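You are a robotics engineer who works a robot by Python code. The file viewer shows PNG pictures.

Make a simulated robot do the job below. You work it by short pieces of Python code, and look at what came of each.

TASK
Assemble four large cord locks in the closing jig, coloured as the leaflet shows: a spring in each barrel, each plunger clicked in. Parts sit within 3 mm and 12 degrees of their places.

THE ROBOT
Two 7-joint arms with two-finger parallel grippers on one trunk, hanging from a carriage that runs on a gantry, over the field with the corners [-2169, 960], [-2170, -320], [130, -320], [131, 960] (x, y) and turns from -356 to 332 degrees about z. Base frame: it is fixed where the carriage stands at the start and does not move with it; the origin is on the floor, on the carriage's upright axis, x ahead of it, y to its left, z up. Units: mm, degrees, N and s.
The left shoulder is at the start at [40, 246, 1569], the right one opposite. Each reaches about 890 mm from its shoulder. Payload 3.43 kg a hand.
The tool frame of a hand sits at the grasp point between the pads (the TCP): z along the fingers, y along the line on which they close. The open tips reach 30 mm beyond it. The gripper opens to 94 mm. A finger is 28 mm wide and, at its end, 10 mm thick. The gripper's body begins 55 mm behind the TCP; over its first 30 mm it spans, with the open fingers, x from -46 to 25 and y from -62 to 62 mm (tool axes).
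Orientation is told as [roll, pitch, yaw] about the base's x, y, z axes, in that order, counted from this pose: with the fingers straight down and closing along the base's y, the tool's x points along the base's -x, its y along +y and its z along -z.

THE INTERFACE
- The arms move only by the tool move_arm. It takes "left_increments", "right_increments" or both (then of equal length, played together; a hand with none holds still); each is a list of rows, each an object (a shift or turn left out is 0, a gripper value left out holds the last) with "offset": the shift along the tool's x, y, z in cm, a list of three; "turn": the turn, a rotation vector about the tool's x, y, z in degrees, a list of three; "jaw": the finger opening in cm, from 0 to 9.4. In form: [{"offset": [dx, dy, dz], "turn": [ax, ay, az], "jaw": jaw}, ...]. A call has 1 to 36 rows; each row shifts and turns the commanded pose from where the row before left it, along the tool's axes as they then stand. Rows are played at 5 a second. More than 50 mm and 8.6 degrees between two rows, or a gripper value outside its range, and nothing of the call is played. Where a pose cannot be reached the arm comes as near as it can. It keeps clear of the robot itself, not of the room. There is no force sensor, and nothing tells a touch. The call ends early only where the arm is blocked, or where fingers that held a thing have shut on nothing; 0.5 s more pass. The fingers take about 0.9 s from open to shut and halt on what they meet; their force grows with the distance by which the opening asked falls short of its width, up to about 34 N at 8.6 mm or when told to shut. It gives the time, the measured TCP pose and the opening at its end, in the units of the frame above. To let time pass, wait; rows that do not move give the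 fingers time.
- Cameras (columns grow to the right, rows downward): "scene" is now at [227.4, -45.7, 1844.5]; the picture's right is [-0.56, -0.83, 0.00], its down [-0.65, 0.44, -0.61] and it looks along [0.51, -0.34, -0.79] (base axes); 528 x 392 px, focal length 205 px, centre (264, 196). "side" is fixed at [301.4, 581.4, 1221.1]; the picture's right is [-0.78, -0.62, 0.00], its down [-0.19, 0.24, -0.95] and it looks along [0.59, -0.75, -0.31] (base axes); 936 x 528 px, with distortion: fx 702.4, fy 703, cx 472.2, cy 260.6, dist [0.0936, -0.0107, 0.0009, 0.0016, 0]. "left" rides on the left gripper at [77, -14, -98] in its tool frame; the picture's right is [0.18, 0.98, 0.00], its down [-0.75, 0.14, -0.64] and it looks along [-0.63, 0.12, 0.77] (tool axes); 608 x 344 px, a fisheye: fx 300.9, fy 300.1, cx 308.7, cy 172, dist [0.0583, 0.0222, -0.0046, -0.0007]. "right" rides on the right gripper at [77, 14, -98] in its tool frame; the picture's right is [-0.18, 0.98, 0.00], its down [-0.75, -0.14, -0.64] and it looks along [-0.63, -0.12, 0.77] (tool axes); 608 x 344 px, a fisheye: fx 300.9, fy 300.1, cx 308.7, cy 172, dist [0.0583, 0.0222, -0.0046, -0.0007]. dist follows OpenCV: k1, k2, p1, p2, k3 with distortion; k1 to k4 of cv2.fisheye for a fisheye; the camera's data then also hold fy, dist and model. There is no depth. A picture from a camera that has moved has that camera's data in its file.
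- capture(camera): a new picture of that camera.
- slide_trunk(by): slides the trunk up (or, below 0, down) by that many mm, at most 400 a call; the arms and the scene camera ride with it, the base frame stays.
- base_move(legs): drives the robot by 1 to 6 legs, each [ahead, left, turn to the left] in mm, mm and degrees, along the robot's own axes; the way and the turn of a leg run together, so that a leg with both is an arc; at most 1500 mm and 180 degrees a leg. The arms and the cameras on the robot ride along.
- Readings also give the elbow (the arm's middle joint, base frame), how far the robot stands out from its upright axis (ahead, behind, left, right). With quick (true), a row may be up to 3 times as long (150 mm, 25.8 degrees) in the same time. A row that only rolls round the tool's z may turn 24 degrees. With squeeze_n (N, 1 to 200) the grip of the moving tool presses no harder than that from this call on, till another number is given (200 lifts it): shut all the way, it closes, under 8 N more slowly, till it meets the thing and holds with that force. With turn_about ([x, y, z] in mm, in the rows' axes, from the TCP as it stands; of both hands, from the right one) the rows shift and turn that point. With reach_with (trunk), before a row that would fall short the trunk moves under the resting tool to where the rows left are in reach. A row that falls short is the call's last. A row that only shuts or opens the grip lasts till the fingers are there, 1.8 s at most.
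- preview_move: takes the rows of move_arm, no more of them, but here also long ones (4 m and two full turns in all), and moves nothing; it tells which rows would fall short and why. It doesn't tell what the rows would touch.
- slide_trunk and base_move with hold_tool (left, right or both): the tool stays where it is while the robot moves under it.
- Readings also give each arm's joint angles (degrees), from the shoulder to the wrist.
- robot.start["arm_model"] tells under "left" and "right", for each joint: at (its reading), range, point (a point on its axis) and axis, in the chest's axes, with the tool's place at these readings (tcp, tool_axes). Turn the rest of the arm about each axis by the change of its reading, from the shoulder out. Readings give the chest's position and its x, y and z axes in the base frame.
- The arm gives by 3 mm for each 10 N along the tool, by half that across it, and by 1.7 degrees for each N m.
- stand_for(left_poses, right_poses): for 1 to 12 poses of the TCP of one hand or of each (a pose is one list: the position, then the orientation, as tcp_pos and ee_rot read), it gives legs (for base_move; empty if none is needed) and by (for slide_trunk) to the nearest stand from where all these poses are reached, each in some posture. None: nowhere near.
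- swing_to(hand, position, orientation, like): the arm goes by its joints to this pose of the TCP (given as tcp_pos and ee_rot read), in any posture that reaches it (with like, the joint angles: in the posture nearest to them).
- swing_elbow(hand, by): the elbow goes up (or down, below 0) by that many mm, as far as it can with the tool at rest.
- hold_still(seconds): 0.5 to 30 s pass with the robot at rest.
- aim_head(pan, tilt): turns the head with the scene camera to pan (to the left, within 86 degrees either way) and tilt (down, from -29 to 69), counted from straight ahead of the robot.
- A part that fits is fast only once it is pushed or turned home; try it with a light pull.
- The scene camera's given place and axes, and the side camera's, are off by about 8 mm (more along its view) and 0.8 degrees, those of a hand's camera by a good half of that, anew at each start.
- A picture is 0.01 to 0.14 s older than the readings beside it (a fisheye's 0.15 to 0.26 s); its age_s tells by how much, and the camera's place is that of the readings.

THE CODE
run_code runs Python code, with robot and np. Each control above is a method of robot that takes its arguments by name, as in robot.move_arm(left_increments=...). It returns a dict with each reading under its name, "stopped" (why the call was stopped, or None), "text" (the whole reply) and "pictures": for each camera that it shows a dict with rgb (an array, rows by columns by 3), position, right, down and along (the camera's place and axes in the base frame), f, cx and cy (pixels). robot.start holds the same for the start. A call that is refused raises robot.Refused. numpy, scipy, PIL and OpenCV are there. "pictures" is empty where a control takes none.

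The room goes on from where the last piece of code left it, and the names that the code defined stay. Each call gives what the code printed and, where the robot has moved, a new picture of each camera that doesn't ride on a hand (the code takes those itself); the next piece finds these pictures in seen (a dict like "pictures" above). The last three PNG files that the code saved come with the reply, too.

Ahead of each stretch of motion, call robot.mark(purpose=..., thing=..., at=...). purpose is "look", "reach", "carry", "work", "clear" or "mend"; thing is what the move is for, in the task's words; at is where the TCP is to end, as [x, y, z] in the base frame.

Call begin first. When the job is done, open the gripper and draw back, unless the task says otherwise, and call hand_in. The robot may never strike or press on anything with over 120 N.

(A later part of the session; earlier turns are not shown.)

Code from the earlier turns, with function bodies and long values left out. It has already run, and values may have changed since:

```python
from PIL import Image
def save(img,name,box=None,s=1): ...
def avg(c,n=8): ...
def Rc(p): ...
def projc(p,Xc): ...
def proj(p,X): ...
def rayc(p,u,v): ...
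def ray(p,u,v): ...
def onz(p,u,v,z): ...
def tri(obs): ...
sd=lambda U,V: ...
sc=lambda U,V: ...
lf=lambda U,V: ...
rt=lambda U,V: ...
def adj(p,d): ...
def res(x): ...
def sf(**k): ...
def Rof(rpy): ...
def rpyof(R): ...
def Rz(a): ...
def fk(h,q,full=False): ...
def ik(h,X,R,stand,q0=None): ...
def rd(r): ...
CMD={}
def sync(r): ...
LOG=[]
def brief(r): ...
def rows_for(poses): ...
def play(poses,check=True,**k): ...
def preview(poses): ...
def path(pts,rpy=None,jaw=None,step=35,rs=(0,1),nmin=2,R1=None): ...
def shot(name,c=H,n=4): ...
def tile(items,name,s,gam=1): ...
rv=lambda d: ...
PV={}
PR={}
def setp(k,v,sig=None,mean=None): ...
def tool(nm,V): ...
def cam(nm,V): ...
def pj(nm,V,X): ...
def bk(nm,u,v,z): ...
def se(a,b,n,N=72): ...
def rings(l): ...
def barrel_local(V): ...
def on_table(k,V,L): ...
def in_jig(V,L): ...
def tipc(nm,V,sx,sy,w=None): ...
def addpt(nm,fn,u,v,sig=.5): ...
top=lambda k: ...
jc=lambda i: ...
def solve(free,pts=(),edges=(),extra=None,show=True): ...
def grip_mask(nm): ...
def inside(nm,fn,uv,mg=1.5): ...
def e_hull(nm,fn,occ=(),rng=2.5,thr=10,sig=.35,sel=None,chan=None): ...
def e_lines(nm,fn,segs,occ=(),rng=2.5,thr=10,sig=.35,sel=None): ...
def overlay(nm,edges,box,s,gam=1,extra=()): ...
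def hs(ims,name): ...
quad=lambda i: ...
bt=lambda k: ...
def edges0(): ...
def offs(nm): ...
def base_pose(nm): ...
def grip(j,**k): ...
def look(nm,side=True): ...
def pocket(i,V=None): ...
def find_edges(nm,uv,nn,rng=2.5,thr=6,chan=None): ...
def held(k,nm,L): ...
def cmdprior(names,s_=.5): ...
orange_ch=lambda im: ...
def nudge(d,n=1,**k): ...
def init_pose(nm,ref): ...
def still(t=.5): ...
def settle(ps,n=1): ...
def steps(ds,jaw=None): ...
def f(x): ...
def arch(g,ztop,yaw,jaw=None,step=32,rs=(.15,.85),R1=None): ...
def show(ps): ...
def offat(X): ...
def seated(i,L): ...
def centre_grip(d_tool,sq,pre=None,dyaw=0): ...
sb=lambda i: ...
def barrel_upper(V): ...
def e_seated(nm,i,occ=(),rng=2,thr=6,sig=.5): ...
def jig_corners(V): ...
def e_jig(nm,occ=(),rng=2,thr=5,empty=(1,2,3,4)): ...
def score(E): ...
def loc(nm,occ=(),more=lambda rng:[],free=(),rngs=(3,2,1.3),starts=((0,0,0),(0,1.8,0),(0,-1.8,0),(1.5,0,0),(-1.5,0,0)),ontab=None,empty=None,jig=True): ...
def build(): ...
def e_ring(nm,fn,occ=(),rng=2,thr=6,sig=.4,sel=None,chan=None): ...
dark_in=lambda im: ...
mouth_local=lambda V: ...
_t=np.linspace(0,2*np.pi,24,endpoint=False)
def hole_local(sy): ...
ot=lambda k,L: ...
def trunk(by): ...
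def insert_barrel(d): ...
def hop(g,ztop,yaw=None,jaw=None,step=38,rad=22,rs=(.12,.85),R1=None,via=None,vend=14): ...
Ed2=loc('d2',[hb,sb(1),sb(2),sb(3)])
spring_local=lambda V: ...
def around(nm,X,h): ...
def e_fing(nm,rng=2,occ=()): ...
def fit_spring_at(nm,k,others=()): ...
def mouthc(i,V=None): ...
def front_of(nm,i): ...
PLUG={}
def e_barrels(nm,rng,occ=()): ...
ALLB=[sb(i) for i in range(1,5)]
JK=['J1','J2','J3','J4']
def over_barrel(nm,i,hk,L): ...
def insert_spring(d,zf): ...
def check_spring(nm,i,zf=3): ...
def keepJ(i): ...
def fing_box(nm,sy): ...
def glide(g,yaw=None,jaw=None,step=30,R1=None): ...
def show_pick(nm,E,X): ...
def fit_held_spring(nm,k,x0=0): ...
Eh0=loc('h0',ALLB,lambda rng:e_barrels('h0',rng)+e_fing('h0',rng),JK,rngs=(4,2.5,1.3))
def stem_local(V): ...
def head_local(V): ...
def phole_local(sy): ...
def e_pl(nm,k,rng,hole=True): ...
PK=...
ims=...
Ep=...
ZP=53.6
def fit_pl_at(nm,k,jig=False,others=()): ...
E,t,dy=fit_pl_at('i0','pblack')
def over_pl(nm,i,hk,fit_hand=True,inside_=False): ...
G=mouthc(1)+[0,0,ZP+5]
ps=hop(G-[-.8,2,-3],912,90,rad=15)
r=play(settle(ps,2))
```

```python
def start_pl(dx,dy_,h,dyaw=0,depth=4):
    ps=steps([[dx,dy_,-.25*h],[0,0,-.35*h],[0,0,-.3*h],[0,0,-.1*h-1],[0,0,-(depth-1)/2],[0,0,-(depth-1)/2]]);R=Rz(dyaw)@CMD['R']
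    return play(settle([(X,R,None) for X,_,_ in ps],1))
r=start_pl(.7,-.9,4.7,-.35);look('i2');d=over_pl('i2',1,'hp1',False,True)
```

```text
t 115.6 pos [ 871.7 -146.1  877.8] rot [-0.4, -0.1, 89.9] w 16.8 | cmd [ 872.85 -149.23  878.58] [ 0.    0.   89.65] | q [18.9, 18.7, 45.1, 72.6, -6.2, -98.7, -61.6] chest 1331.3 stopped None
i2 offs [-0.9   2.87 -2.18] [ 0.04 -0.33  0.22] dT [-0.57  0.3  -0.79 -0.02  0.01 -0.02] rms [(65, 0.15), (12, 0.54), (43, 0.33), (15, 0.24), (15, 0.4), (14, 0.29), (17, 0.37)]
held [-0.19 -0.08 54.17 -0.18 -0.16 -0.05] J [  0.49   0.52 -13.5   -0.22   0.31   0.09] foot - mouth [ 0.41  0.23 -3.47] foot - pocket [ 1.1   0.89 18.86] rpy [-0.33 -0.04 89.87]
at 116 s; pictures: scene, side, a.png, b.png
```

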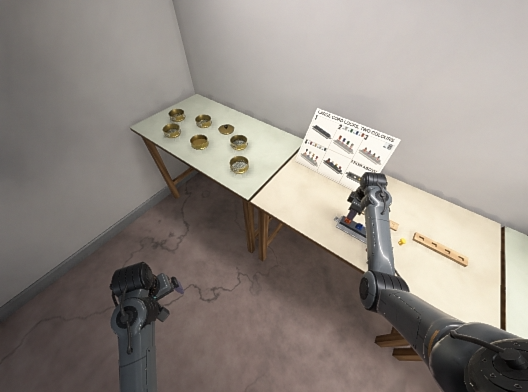

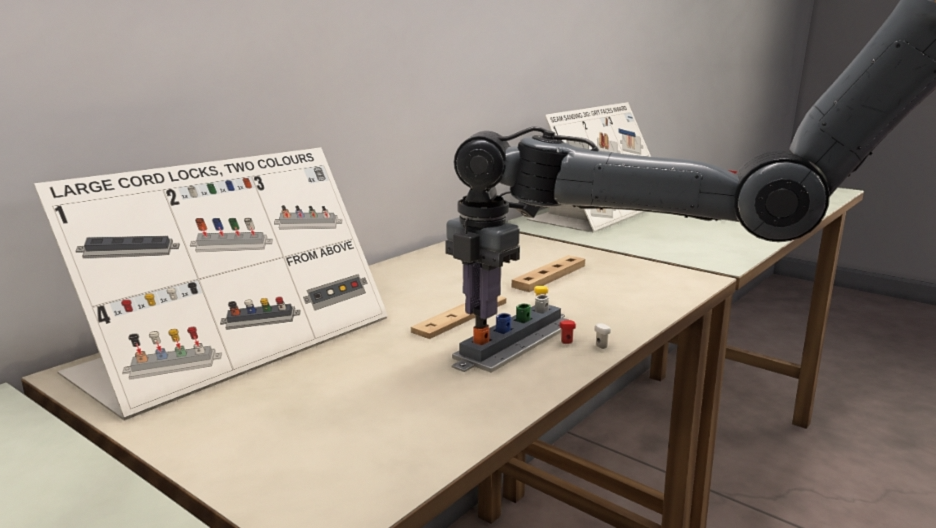

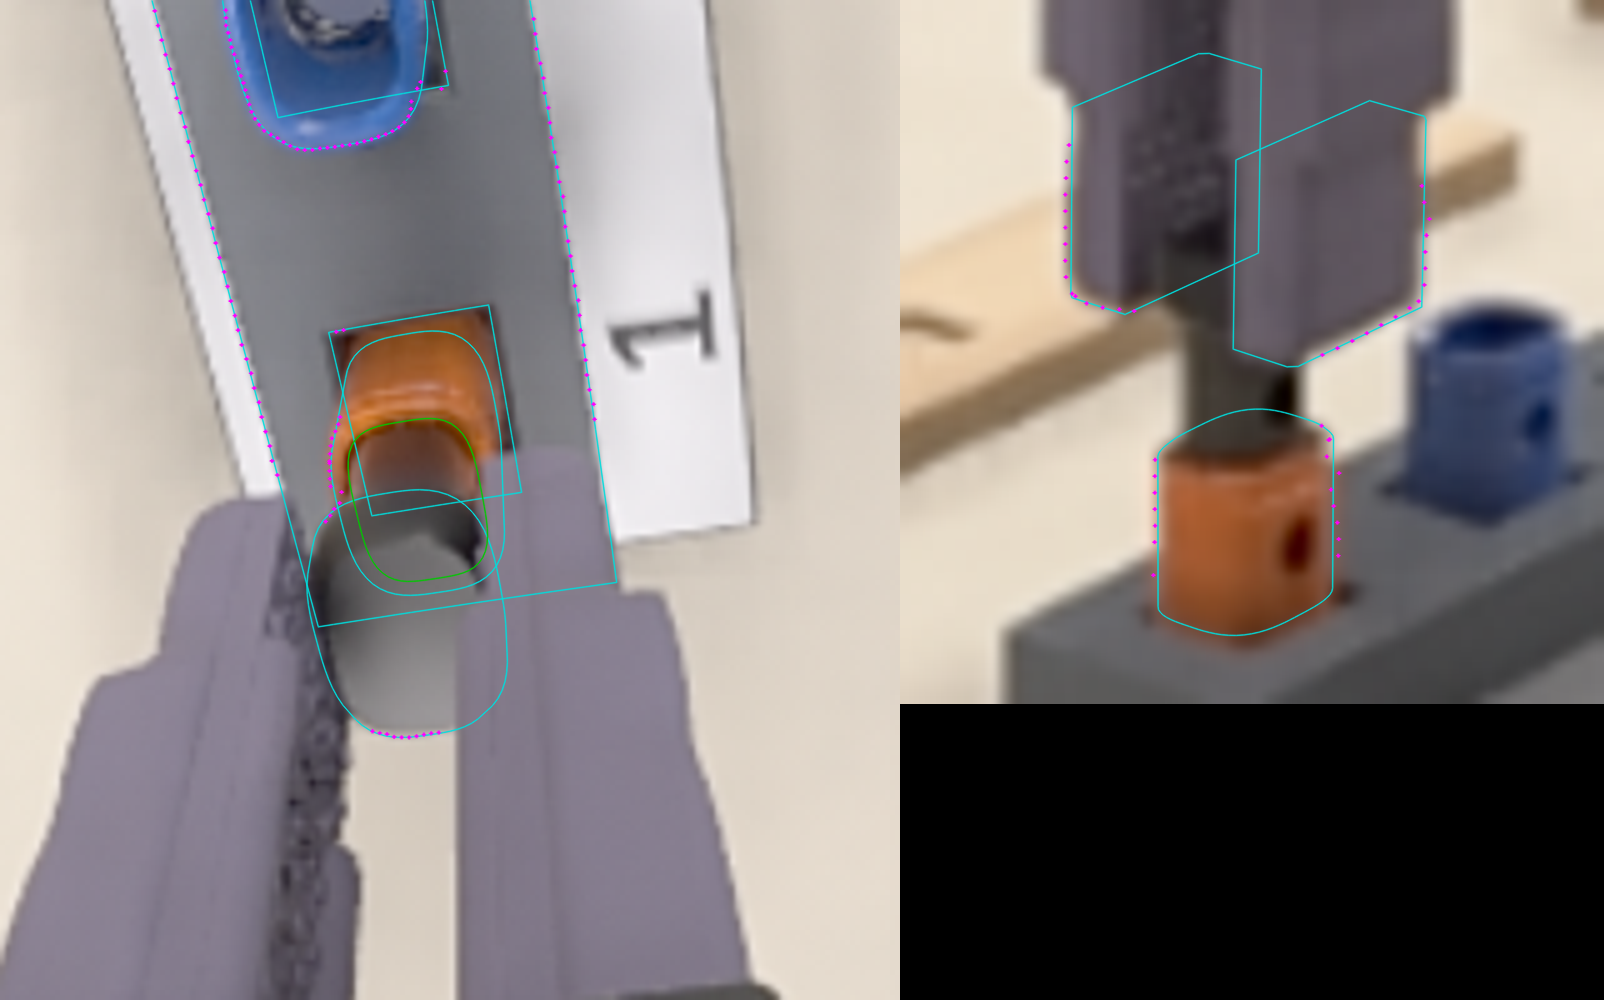

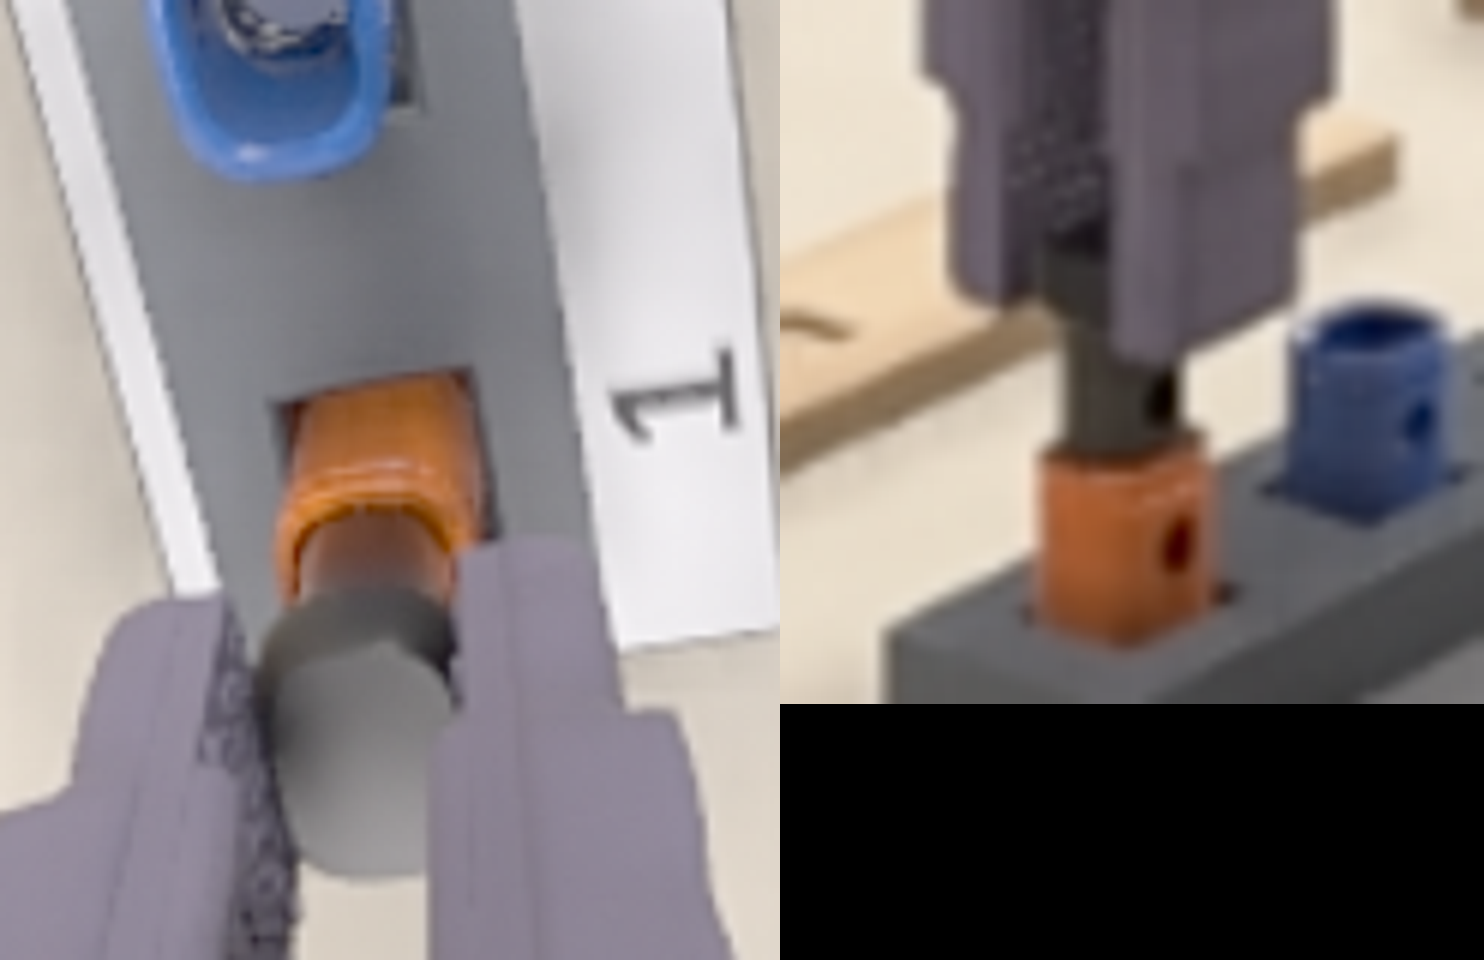

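```python
robot.mark(purpose='work',thing='black plunger',at=(mouthc(1)+[0,0,ZP-17]).tolist())
r=play(settle(steps([[-.6,-.5,-2],[0,0,-3.5],[0,0,-3.5],[0,0,-3],[0,0,-2.5],[0,0,-2]]),1));look('i3');d=over_pl('i3',1,'hp1',False,True)
```

```text
t 117.1 pos [ 871.8 -147.1  863.9] rot [-0.2, 0.1, 90.0] w 16.8 | cmd [ 872.25 -149.73  862.08] [ 0.    0.   89.65] | q [18.7, 18.7, 44.9, 70.6, -6.1, -96.9, -61.4] chest 1331.5 stopped None
i3 offs [-0.69  2.71  0.49] [-0.19 -0.04  0.16] dT [-0.53 -0.62 -0.89 -0.03  0.11 -0.1 ] rms [(67, 0.26), (3, 0.23), (51, 0.38), (14, 0.55), (14, 0.38), (12, 0.41), (14, 0.29)]
held [-0.19 -0.08 54.17 -0.18 -0.16 -0.05] J [ -0.15   0.51 -13.52  -0.21  -0.01  -0.5 ] foot - mouth [  0.59  -0.63 -17.28] foot - pocket [0.44 0.01 5.04] rpy [-0.04  0.19 89.81]
at 117 s; pictures: scene, side, a.png, b.png
```

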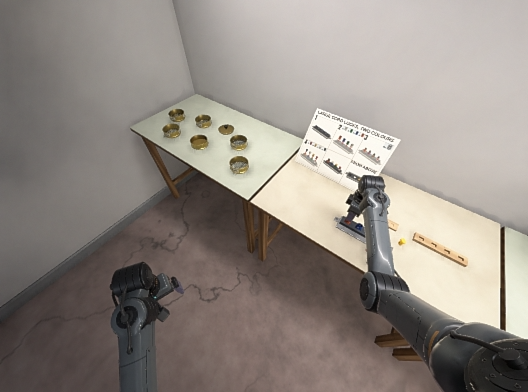

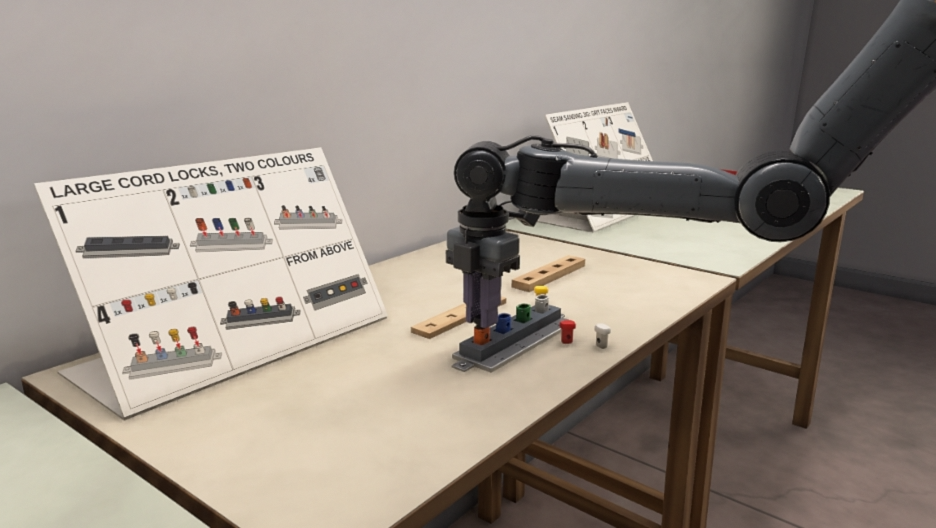

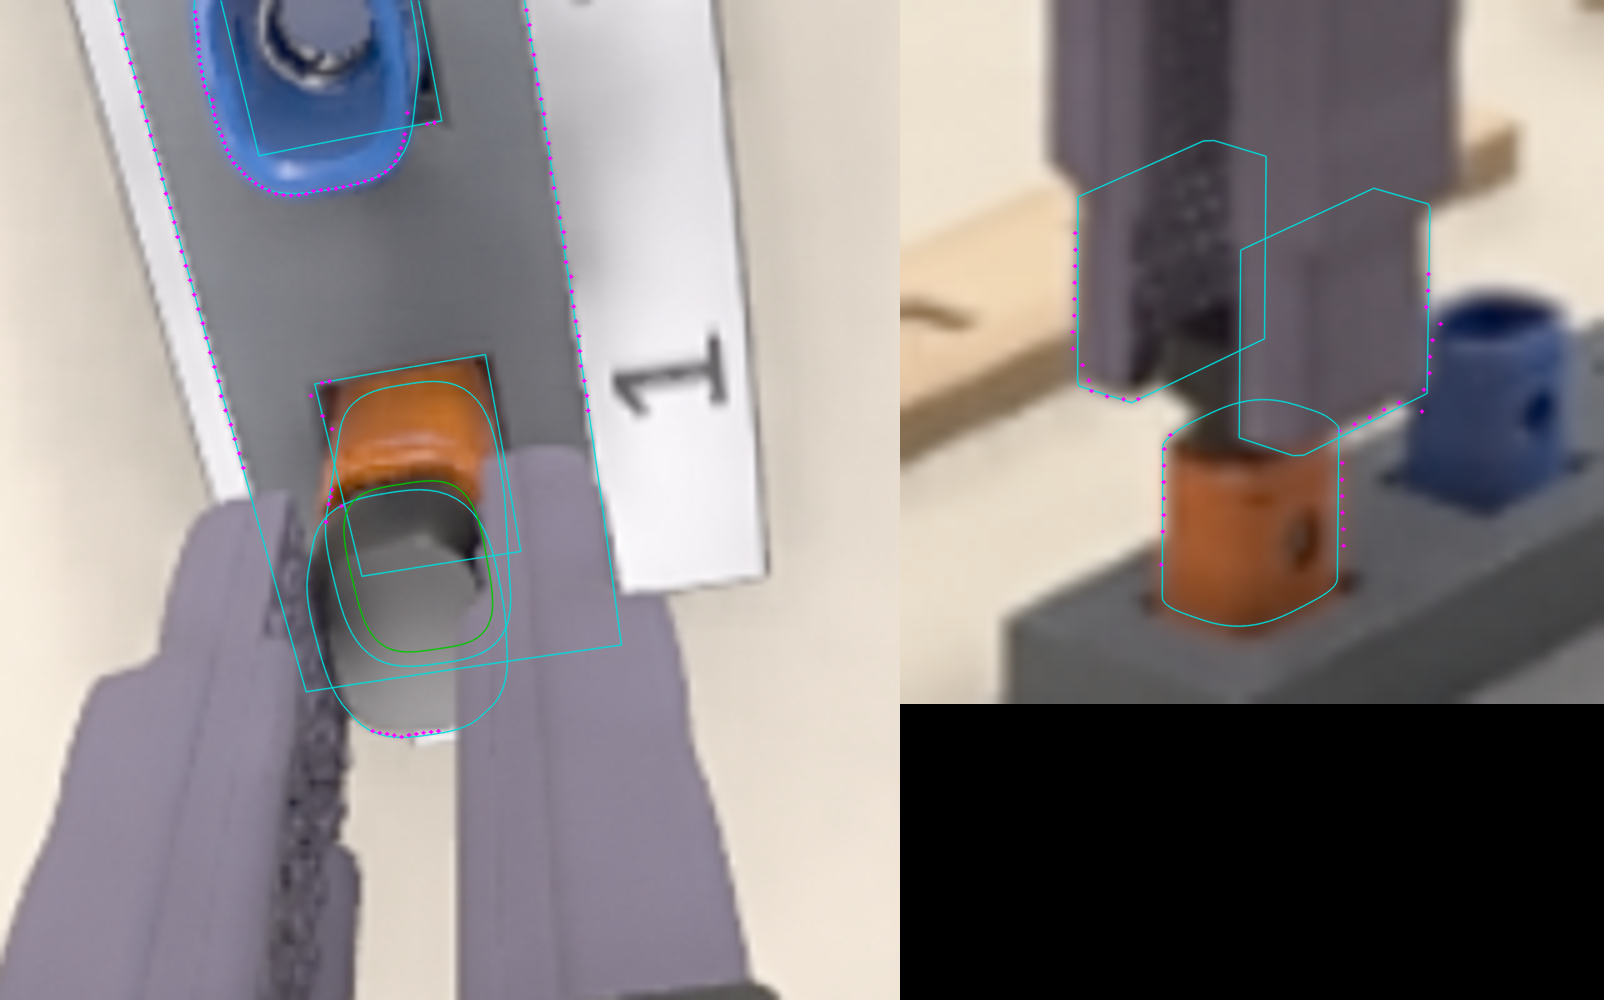

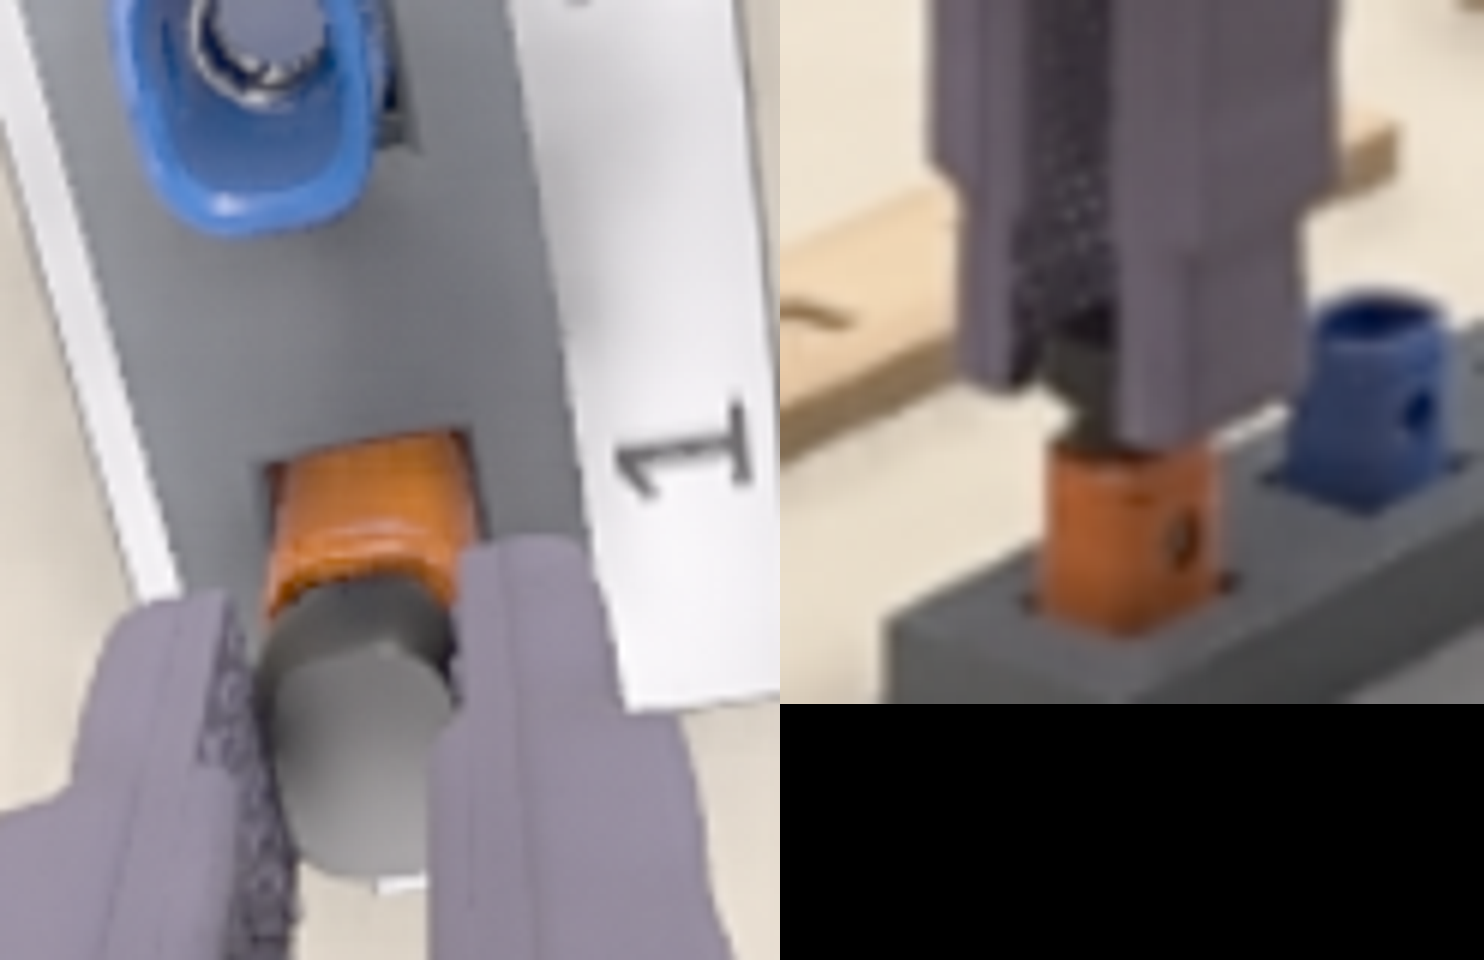

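```python
r=play(settle(steps([[0,0,-2],[0,0,-2],[0,0,-2]]),1));look('i4');d=over_pl('i4',1,'hp1',False,True)
```

```text
t 118.0 pos [ 871.4 -146.5  862.3] rot [-0.2, -0.1, 89.9] w 16.8 | cmd [ 872.25 -149.73  856.08] [ 0.    0.   89.65] | q [18.6, 18.6, 45.1, 70.7, -6.2, -96.6, -61.5] chest 1331.0 stopped None
i4 offs [0.11 3.28 6.11] [ 0.03 -0.08  0.19] dT [ 0.95  0.05 -0.33 -0.04  0.09 -0.08] rms [(69, 0.22), (6, 0.86), (52, 0.39), (12, 0.56), (15, 0.53), (13, 0.5), (13, 0.38)]
held [-0.19 -0.08 54.17 -0.18 -0.16 -0.05] J [  0.18   0.55 -13.52  -0.21   0.06  -0.34] foot - mouth [  1.06   0.1  -17.66] foot - pocket [1.27 0.78 4.65] rpy [-0.08 -0.03 89.84]
at 118 s; pictures: scene, side, a.png, b.png
```

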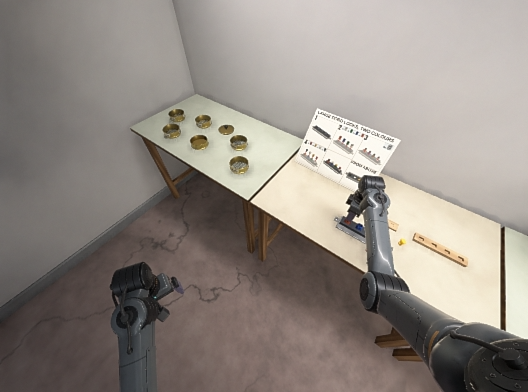

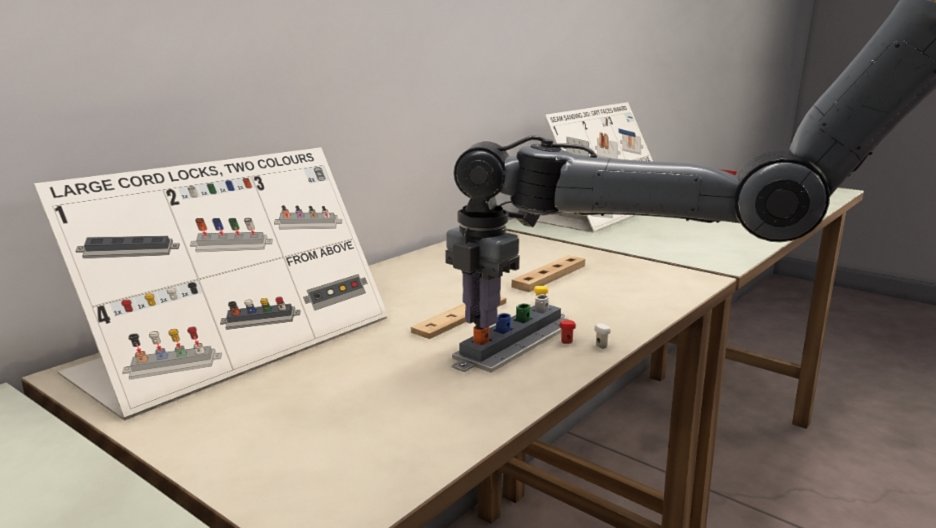

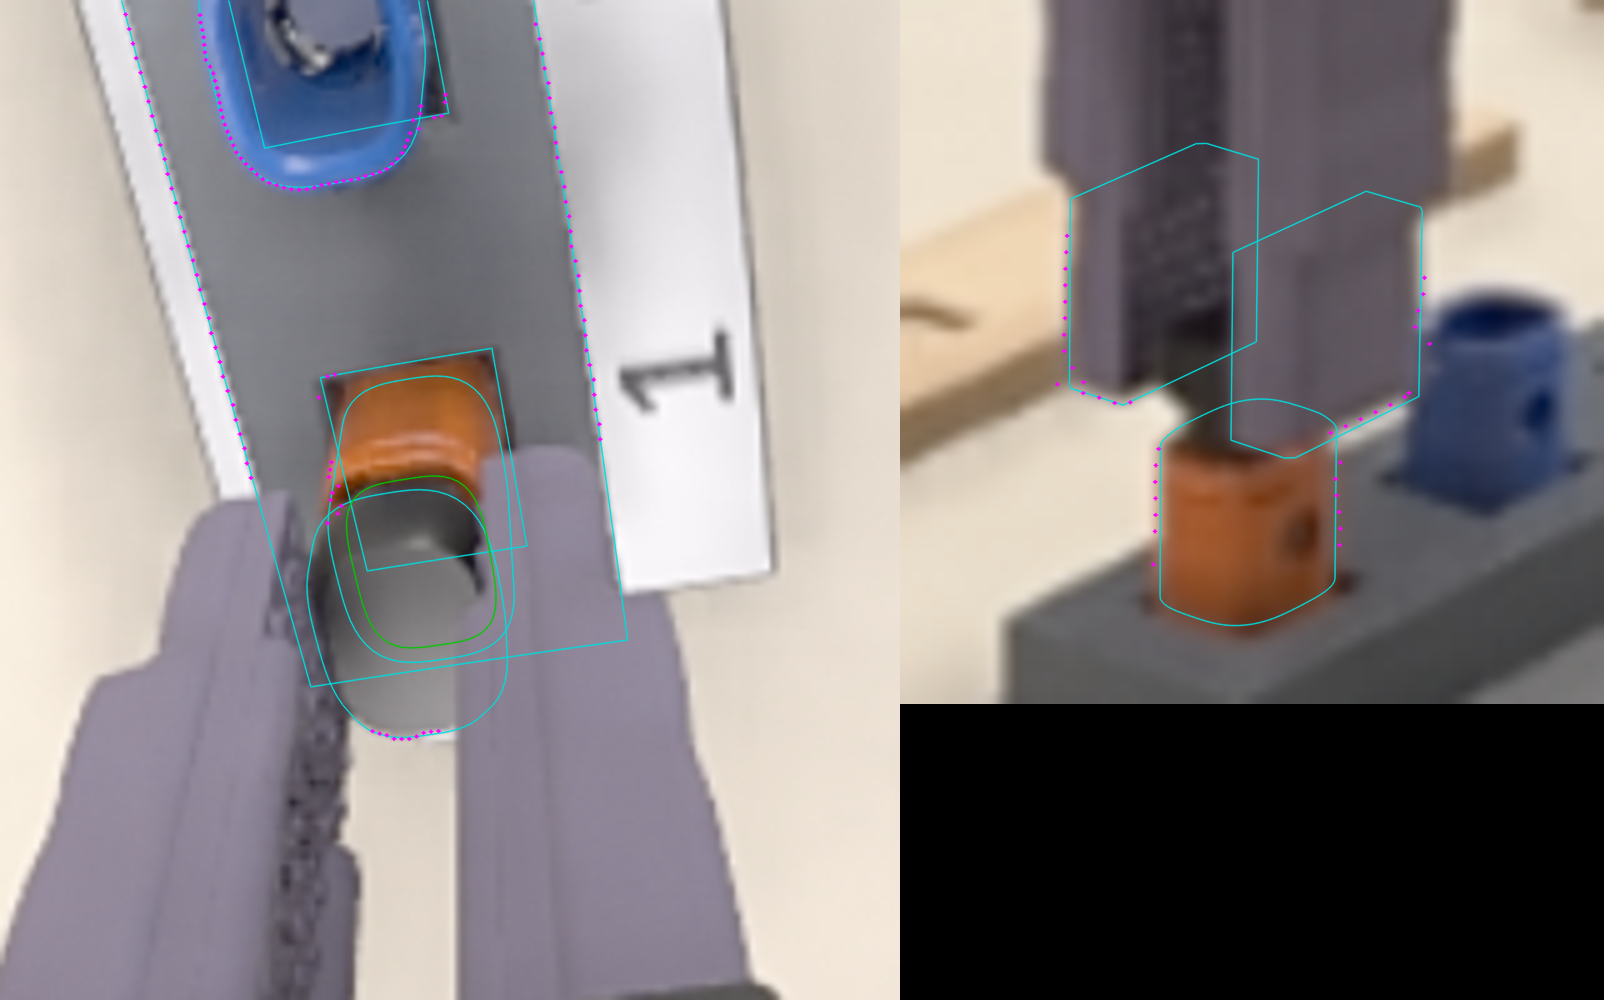

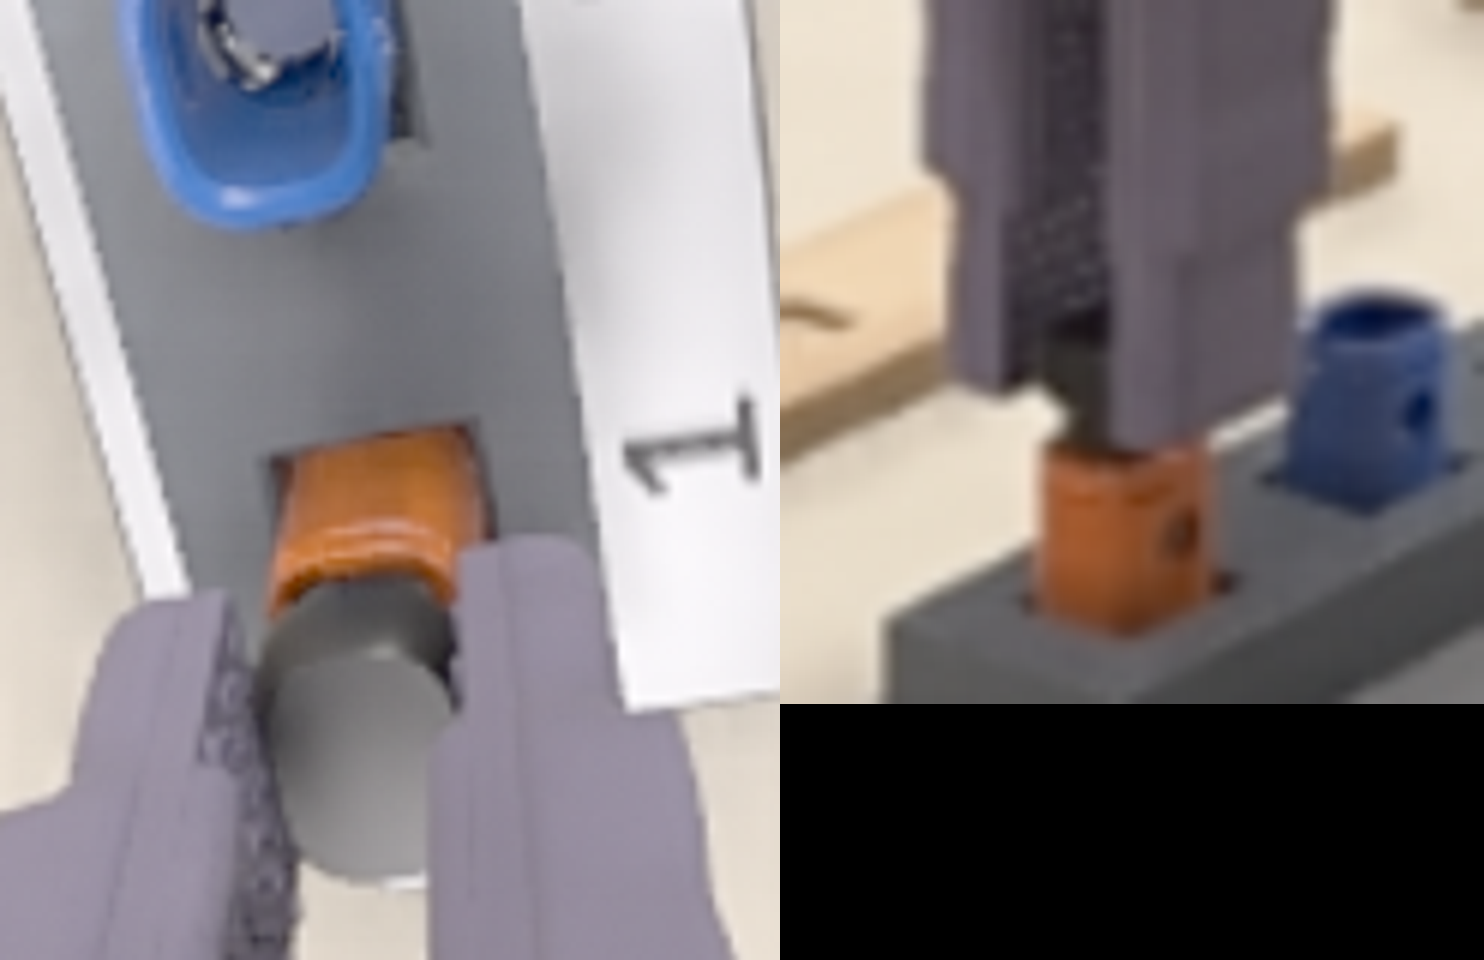

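```python
r=play(settle(steps([[-.3,0,4],[0,0,4],[0,0,2.5],[0,0,1.8]]),1));look('i5');d=over_pl('i5',1,'hp1',False,True)
def cmp2(a,b,i):
    bx=around(a+'side',pocket(i)+[0,0,28],24)
    Image.fromarray(np.vstack([np.hstack([overlay(n,[],(262,55,342,155),6,.55) for n in (a,b)]),np.hstack([overlay(n+'side',[],bx,10,.7) for n in (a,b)])])).save('b.png')
cmp2('i4','i5',1)
```

```text
t 119.1 pos [ 870.5 -146.3  866.5] rot [-0.5, -0.2, 90.0] w 16.8 | cmd [ 871.95 -149.73  868.38] [ 0.    0.   89.65] | q [18.4, 18.4, 45.3, 71.7, -6.3, -96.9, -61.5] chest 1330.7 stopped None
i5 offs [-0.67  2.77 -3.92] [ 0.23 -0.47  0.23] dT [ 1.14 -0.34 -1.5   0.01  0.07 -0.08] rms [(68, 0.29), (8, 0.49), (52, 0.39), (15, 0.48), (14, 0.37), (13, 0.48), (15, 0.58)]
held [-0.19 -0.08 54.17 -0.18 -0.16 -0.05] J [  0.08   0.44 -13.5   -0.17   0.07  -0.11] foot - mouth [  0.44  -0.08 -15.4 ] foot - pocket [0.56 0.47 6.93] rpy [-0.47 -0.24 89.88]
at 119 s; pictures: scene, side, a.png, b.png
```

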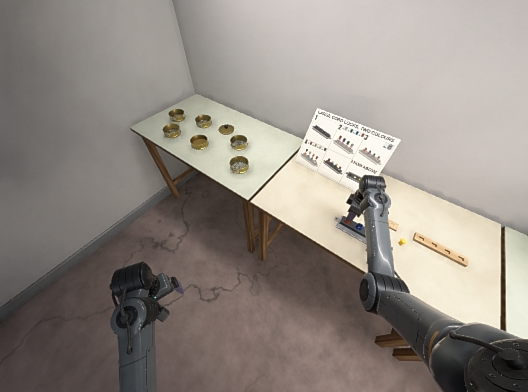

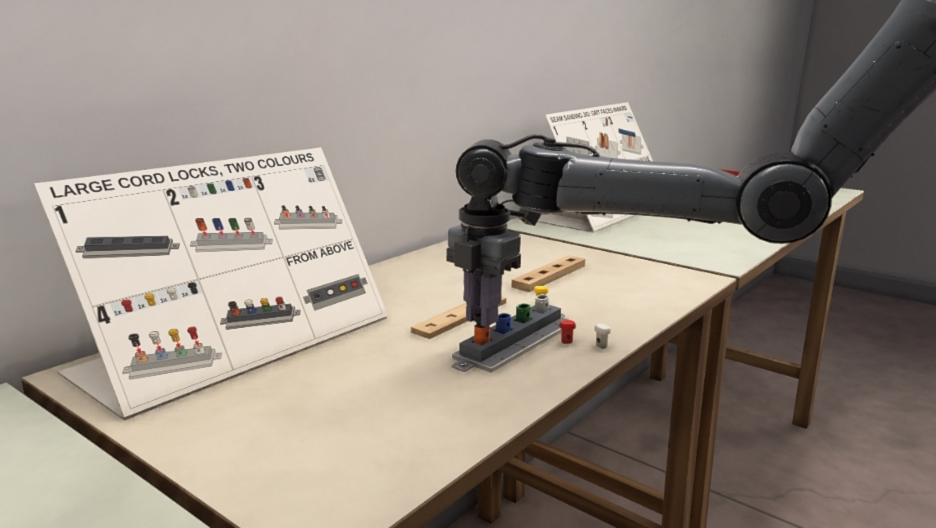

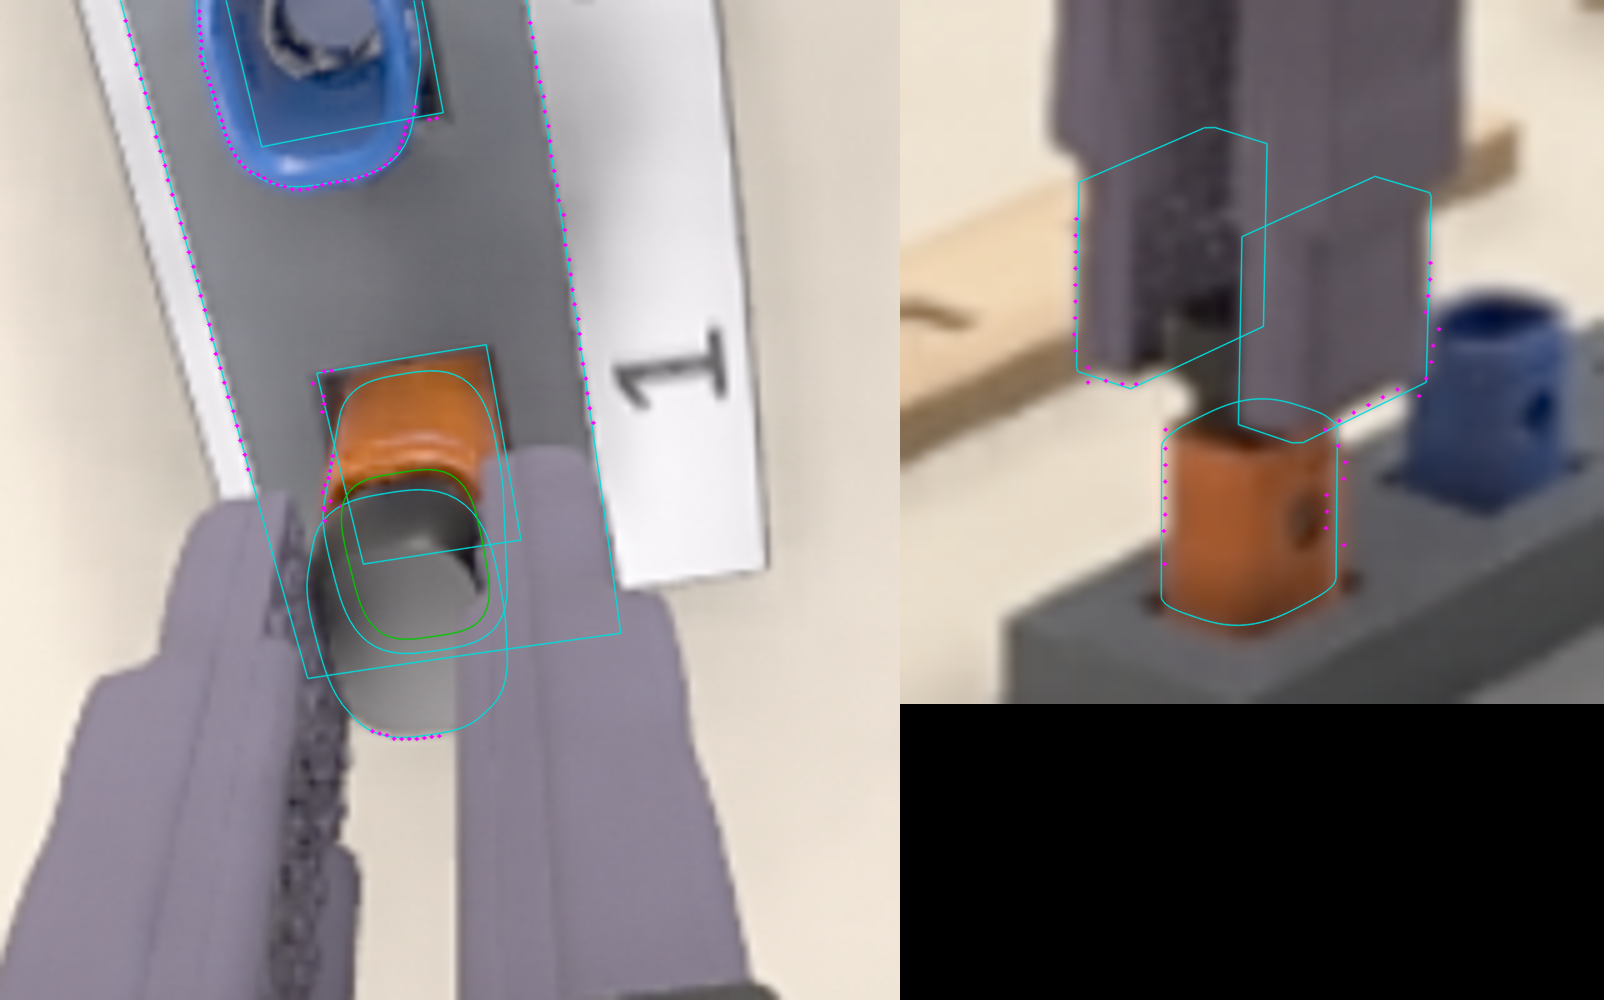

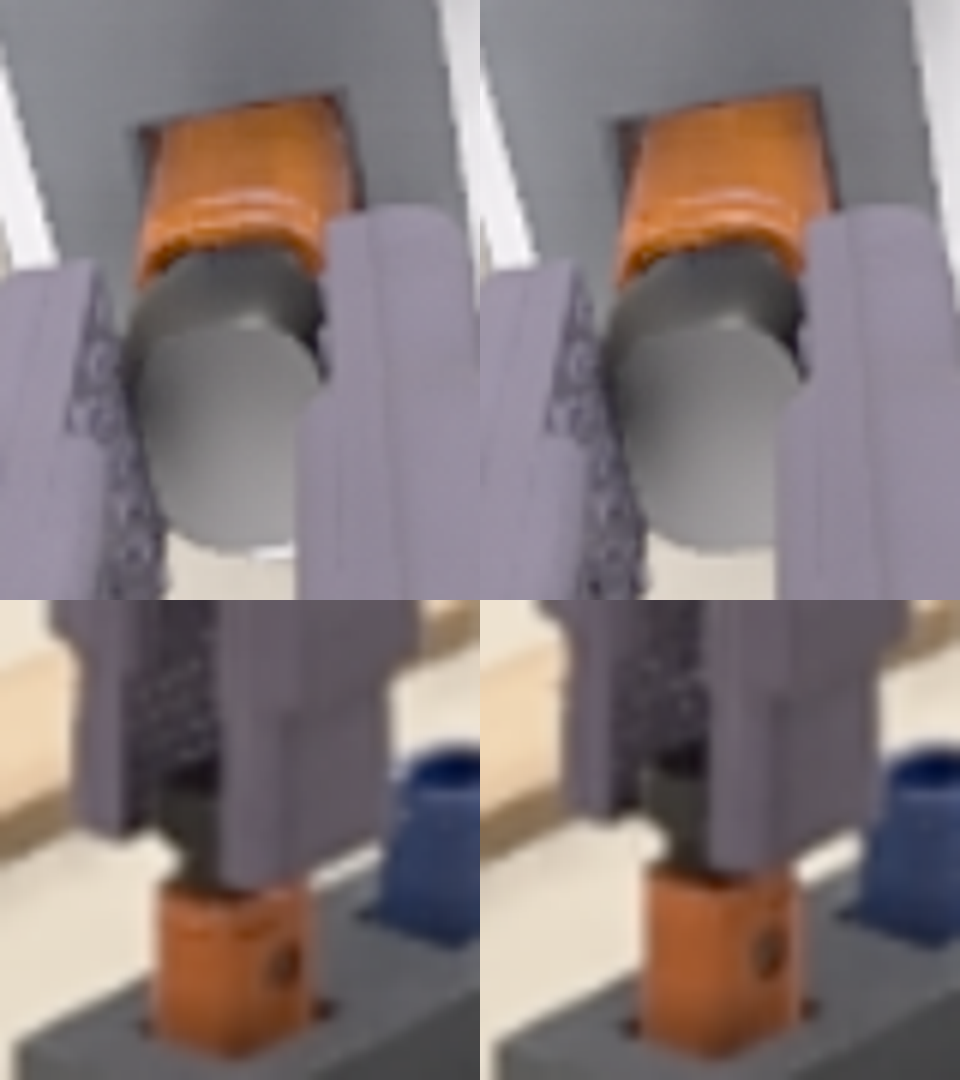

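```python
r=play(steps([[-.2,-.2,-2.5],[0,0,-2.3]]))
robot.mark(purpose='clear',thing='black plunger',at=(mouthc(1)+[0,0,65]).tolist())
r=grip(32);look('i6')
setp('pd',[17.3],1.5)
def plug(i,L,k='pd'): return seated(i,lambda V:L(V)+[0,0,V['bar'][2]-V[k][0]])
def check_lock(nm,i):
    PR['J%d'%i]=(np.array([0,0,-13.6,0,0,0]),np.array([.35,.35,.6,.3,.3,1.2]));k='pd%d'%i;setp(k,[17.3],1.5);sn=nm+'side';fb=[fing_box(nm,1),fing_box(nm,-1)]
    h,s_=plug(i,head_local,k),plug(i,stem_local,k);others=list(PLUG.values());PLUG[i]=h;PLUG[-i]=s_
    E=loc(nm,ALLB+list(PLUG.values()),lambda rng:e_barrels(nm,rng)+e_fing(nm,rng,list(PLUG.values()))+[e_hull(nm,h,[sb(i)],rng=rng,sig=.5),e_hull(sn,h,fb+[s_]+others,rng=1.5,sig=.6)],['J%d'%i,k])
    print('J',PV['J%d'%i],'depth',PV[k]);keepJ(i)
    hs([overlay(nm,E,(220,0,400,200),5,.6),overlay(sn,E,around(sn,mouthc(i)+[0,0,12],32),11,.7)],'b.png')
check_lock('i6',1)
# clearance of the fingers at the white plunger from the red one
for yaw in (PV['pwhite'][2],):
    R=Rof([0,0,yaw]);print('red in tool axes',R.T@np.r_[PV['pred'][:2]-PV['pwhite'][:2],0])
G=np.r_[PV['pwhite'][:2],PV['tab'][0]+ZP]
ps=hop(G-[-1.2,3.2,-3.3],890,PV['pwhite'][2],rad=18);show(ps);preview(ps)
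```

```text
t 119.8 pos [ 870.7 -146.8  864.3] rot [-0.6, -0.3, 90.0] w 16.8 | cmd [ 871.75 -149.93  863.58] [ 0.    0.   89.65] | q [18.3, 18.3, 45.4, 71.5, -6.4, -96.5, -61.5] chest 1330.9 stopped None
t 120.9 pos [ 869.7 -148.   861.2] rot [-0.1, -0.1, 89.9] w 32.0 | cmd [ 871.75 -149.93  863.58] [ 0.    0.   89.65] | q [18.3, 18.4, 45.3, 71.1, -6.3, -96.7, -61.5] chest 1332.1 stopped None
i6 offs [-2.5   1.09 -3.57] [ 0.   -0.1   0.15] dT [-0.27 -0.85 -0.92 -0.02  0.05 -0.14] rms [(73, 0.17), (13, 0.52), (57, 0.41), (15, 0.47), (21, 0.8), (56, 0.42), (3, 0.19)]
J [ -0.25  -0.06 -13.47   0.07   0.07  -0.31] depth [16.59]
red in tool axes [ 37.93 -35.36   0.  ]
[ 871.75 -149.93  869.11] [ 0.    0.   89.65] None
[ 870.26 -151.81  879.35] [ 0.    0.   91.05] None
[ 861.75 -162.51  887.09] [ 0.    0.   96.38] None
[ 848.68 -178.95  889.85] [  0.     0.   102.92] None
[ 832.21 -199.65  890.  ] [  0.     0.   110.33] None
[ 812.6  -224.32  890.  ] [  0.     0.   118.31] None
[ 793.58 -248.23  890.  ] [  0.     0.   126.54] None
[ 777.02 -269.07  889.58] [  0.    0.  134.7] None
[ 763.23 -286.4   885.05] [  0.     0.   142.48] None
[ 756.9  -294.37  870.84] [  0.     0.   149.56] None
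[ 756.9  -294.37  855.98] [  0.     0.   155.62] None
[ 756.9  -294.37  845.04] [  0.     0.   159.95] None
[ 756.9  -294.37  838.02] [  0.     0.   159.95] None
[ 756.9  -294.37  834.93] [  0.     0.   159.95] None
every row is in reach
at 121 s; pictures: scene, side, b.png
```

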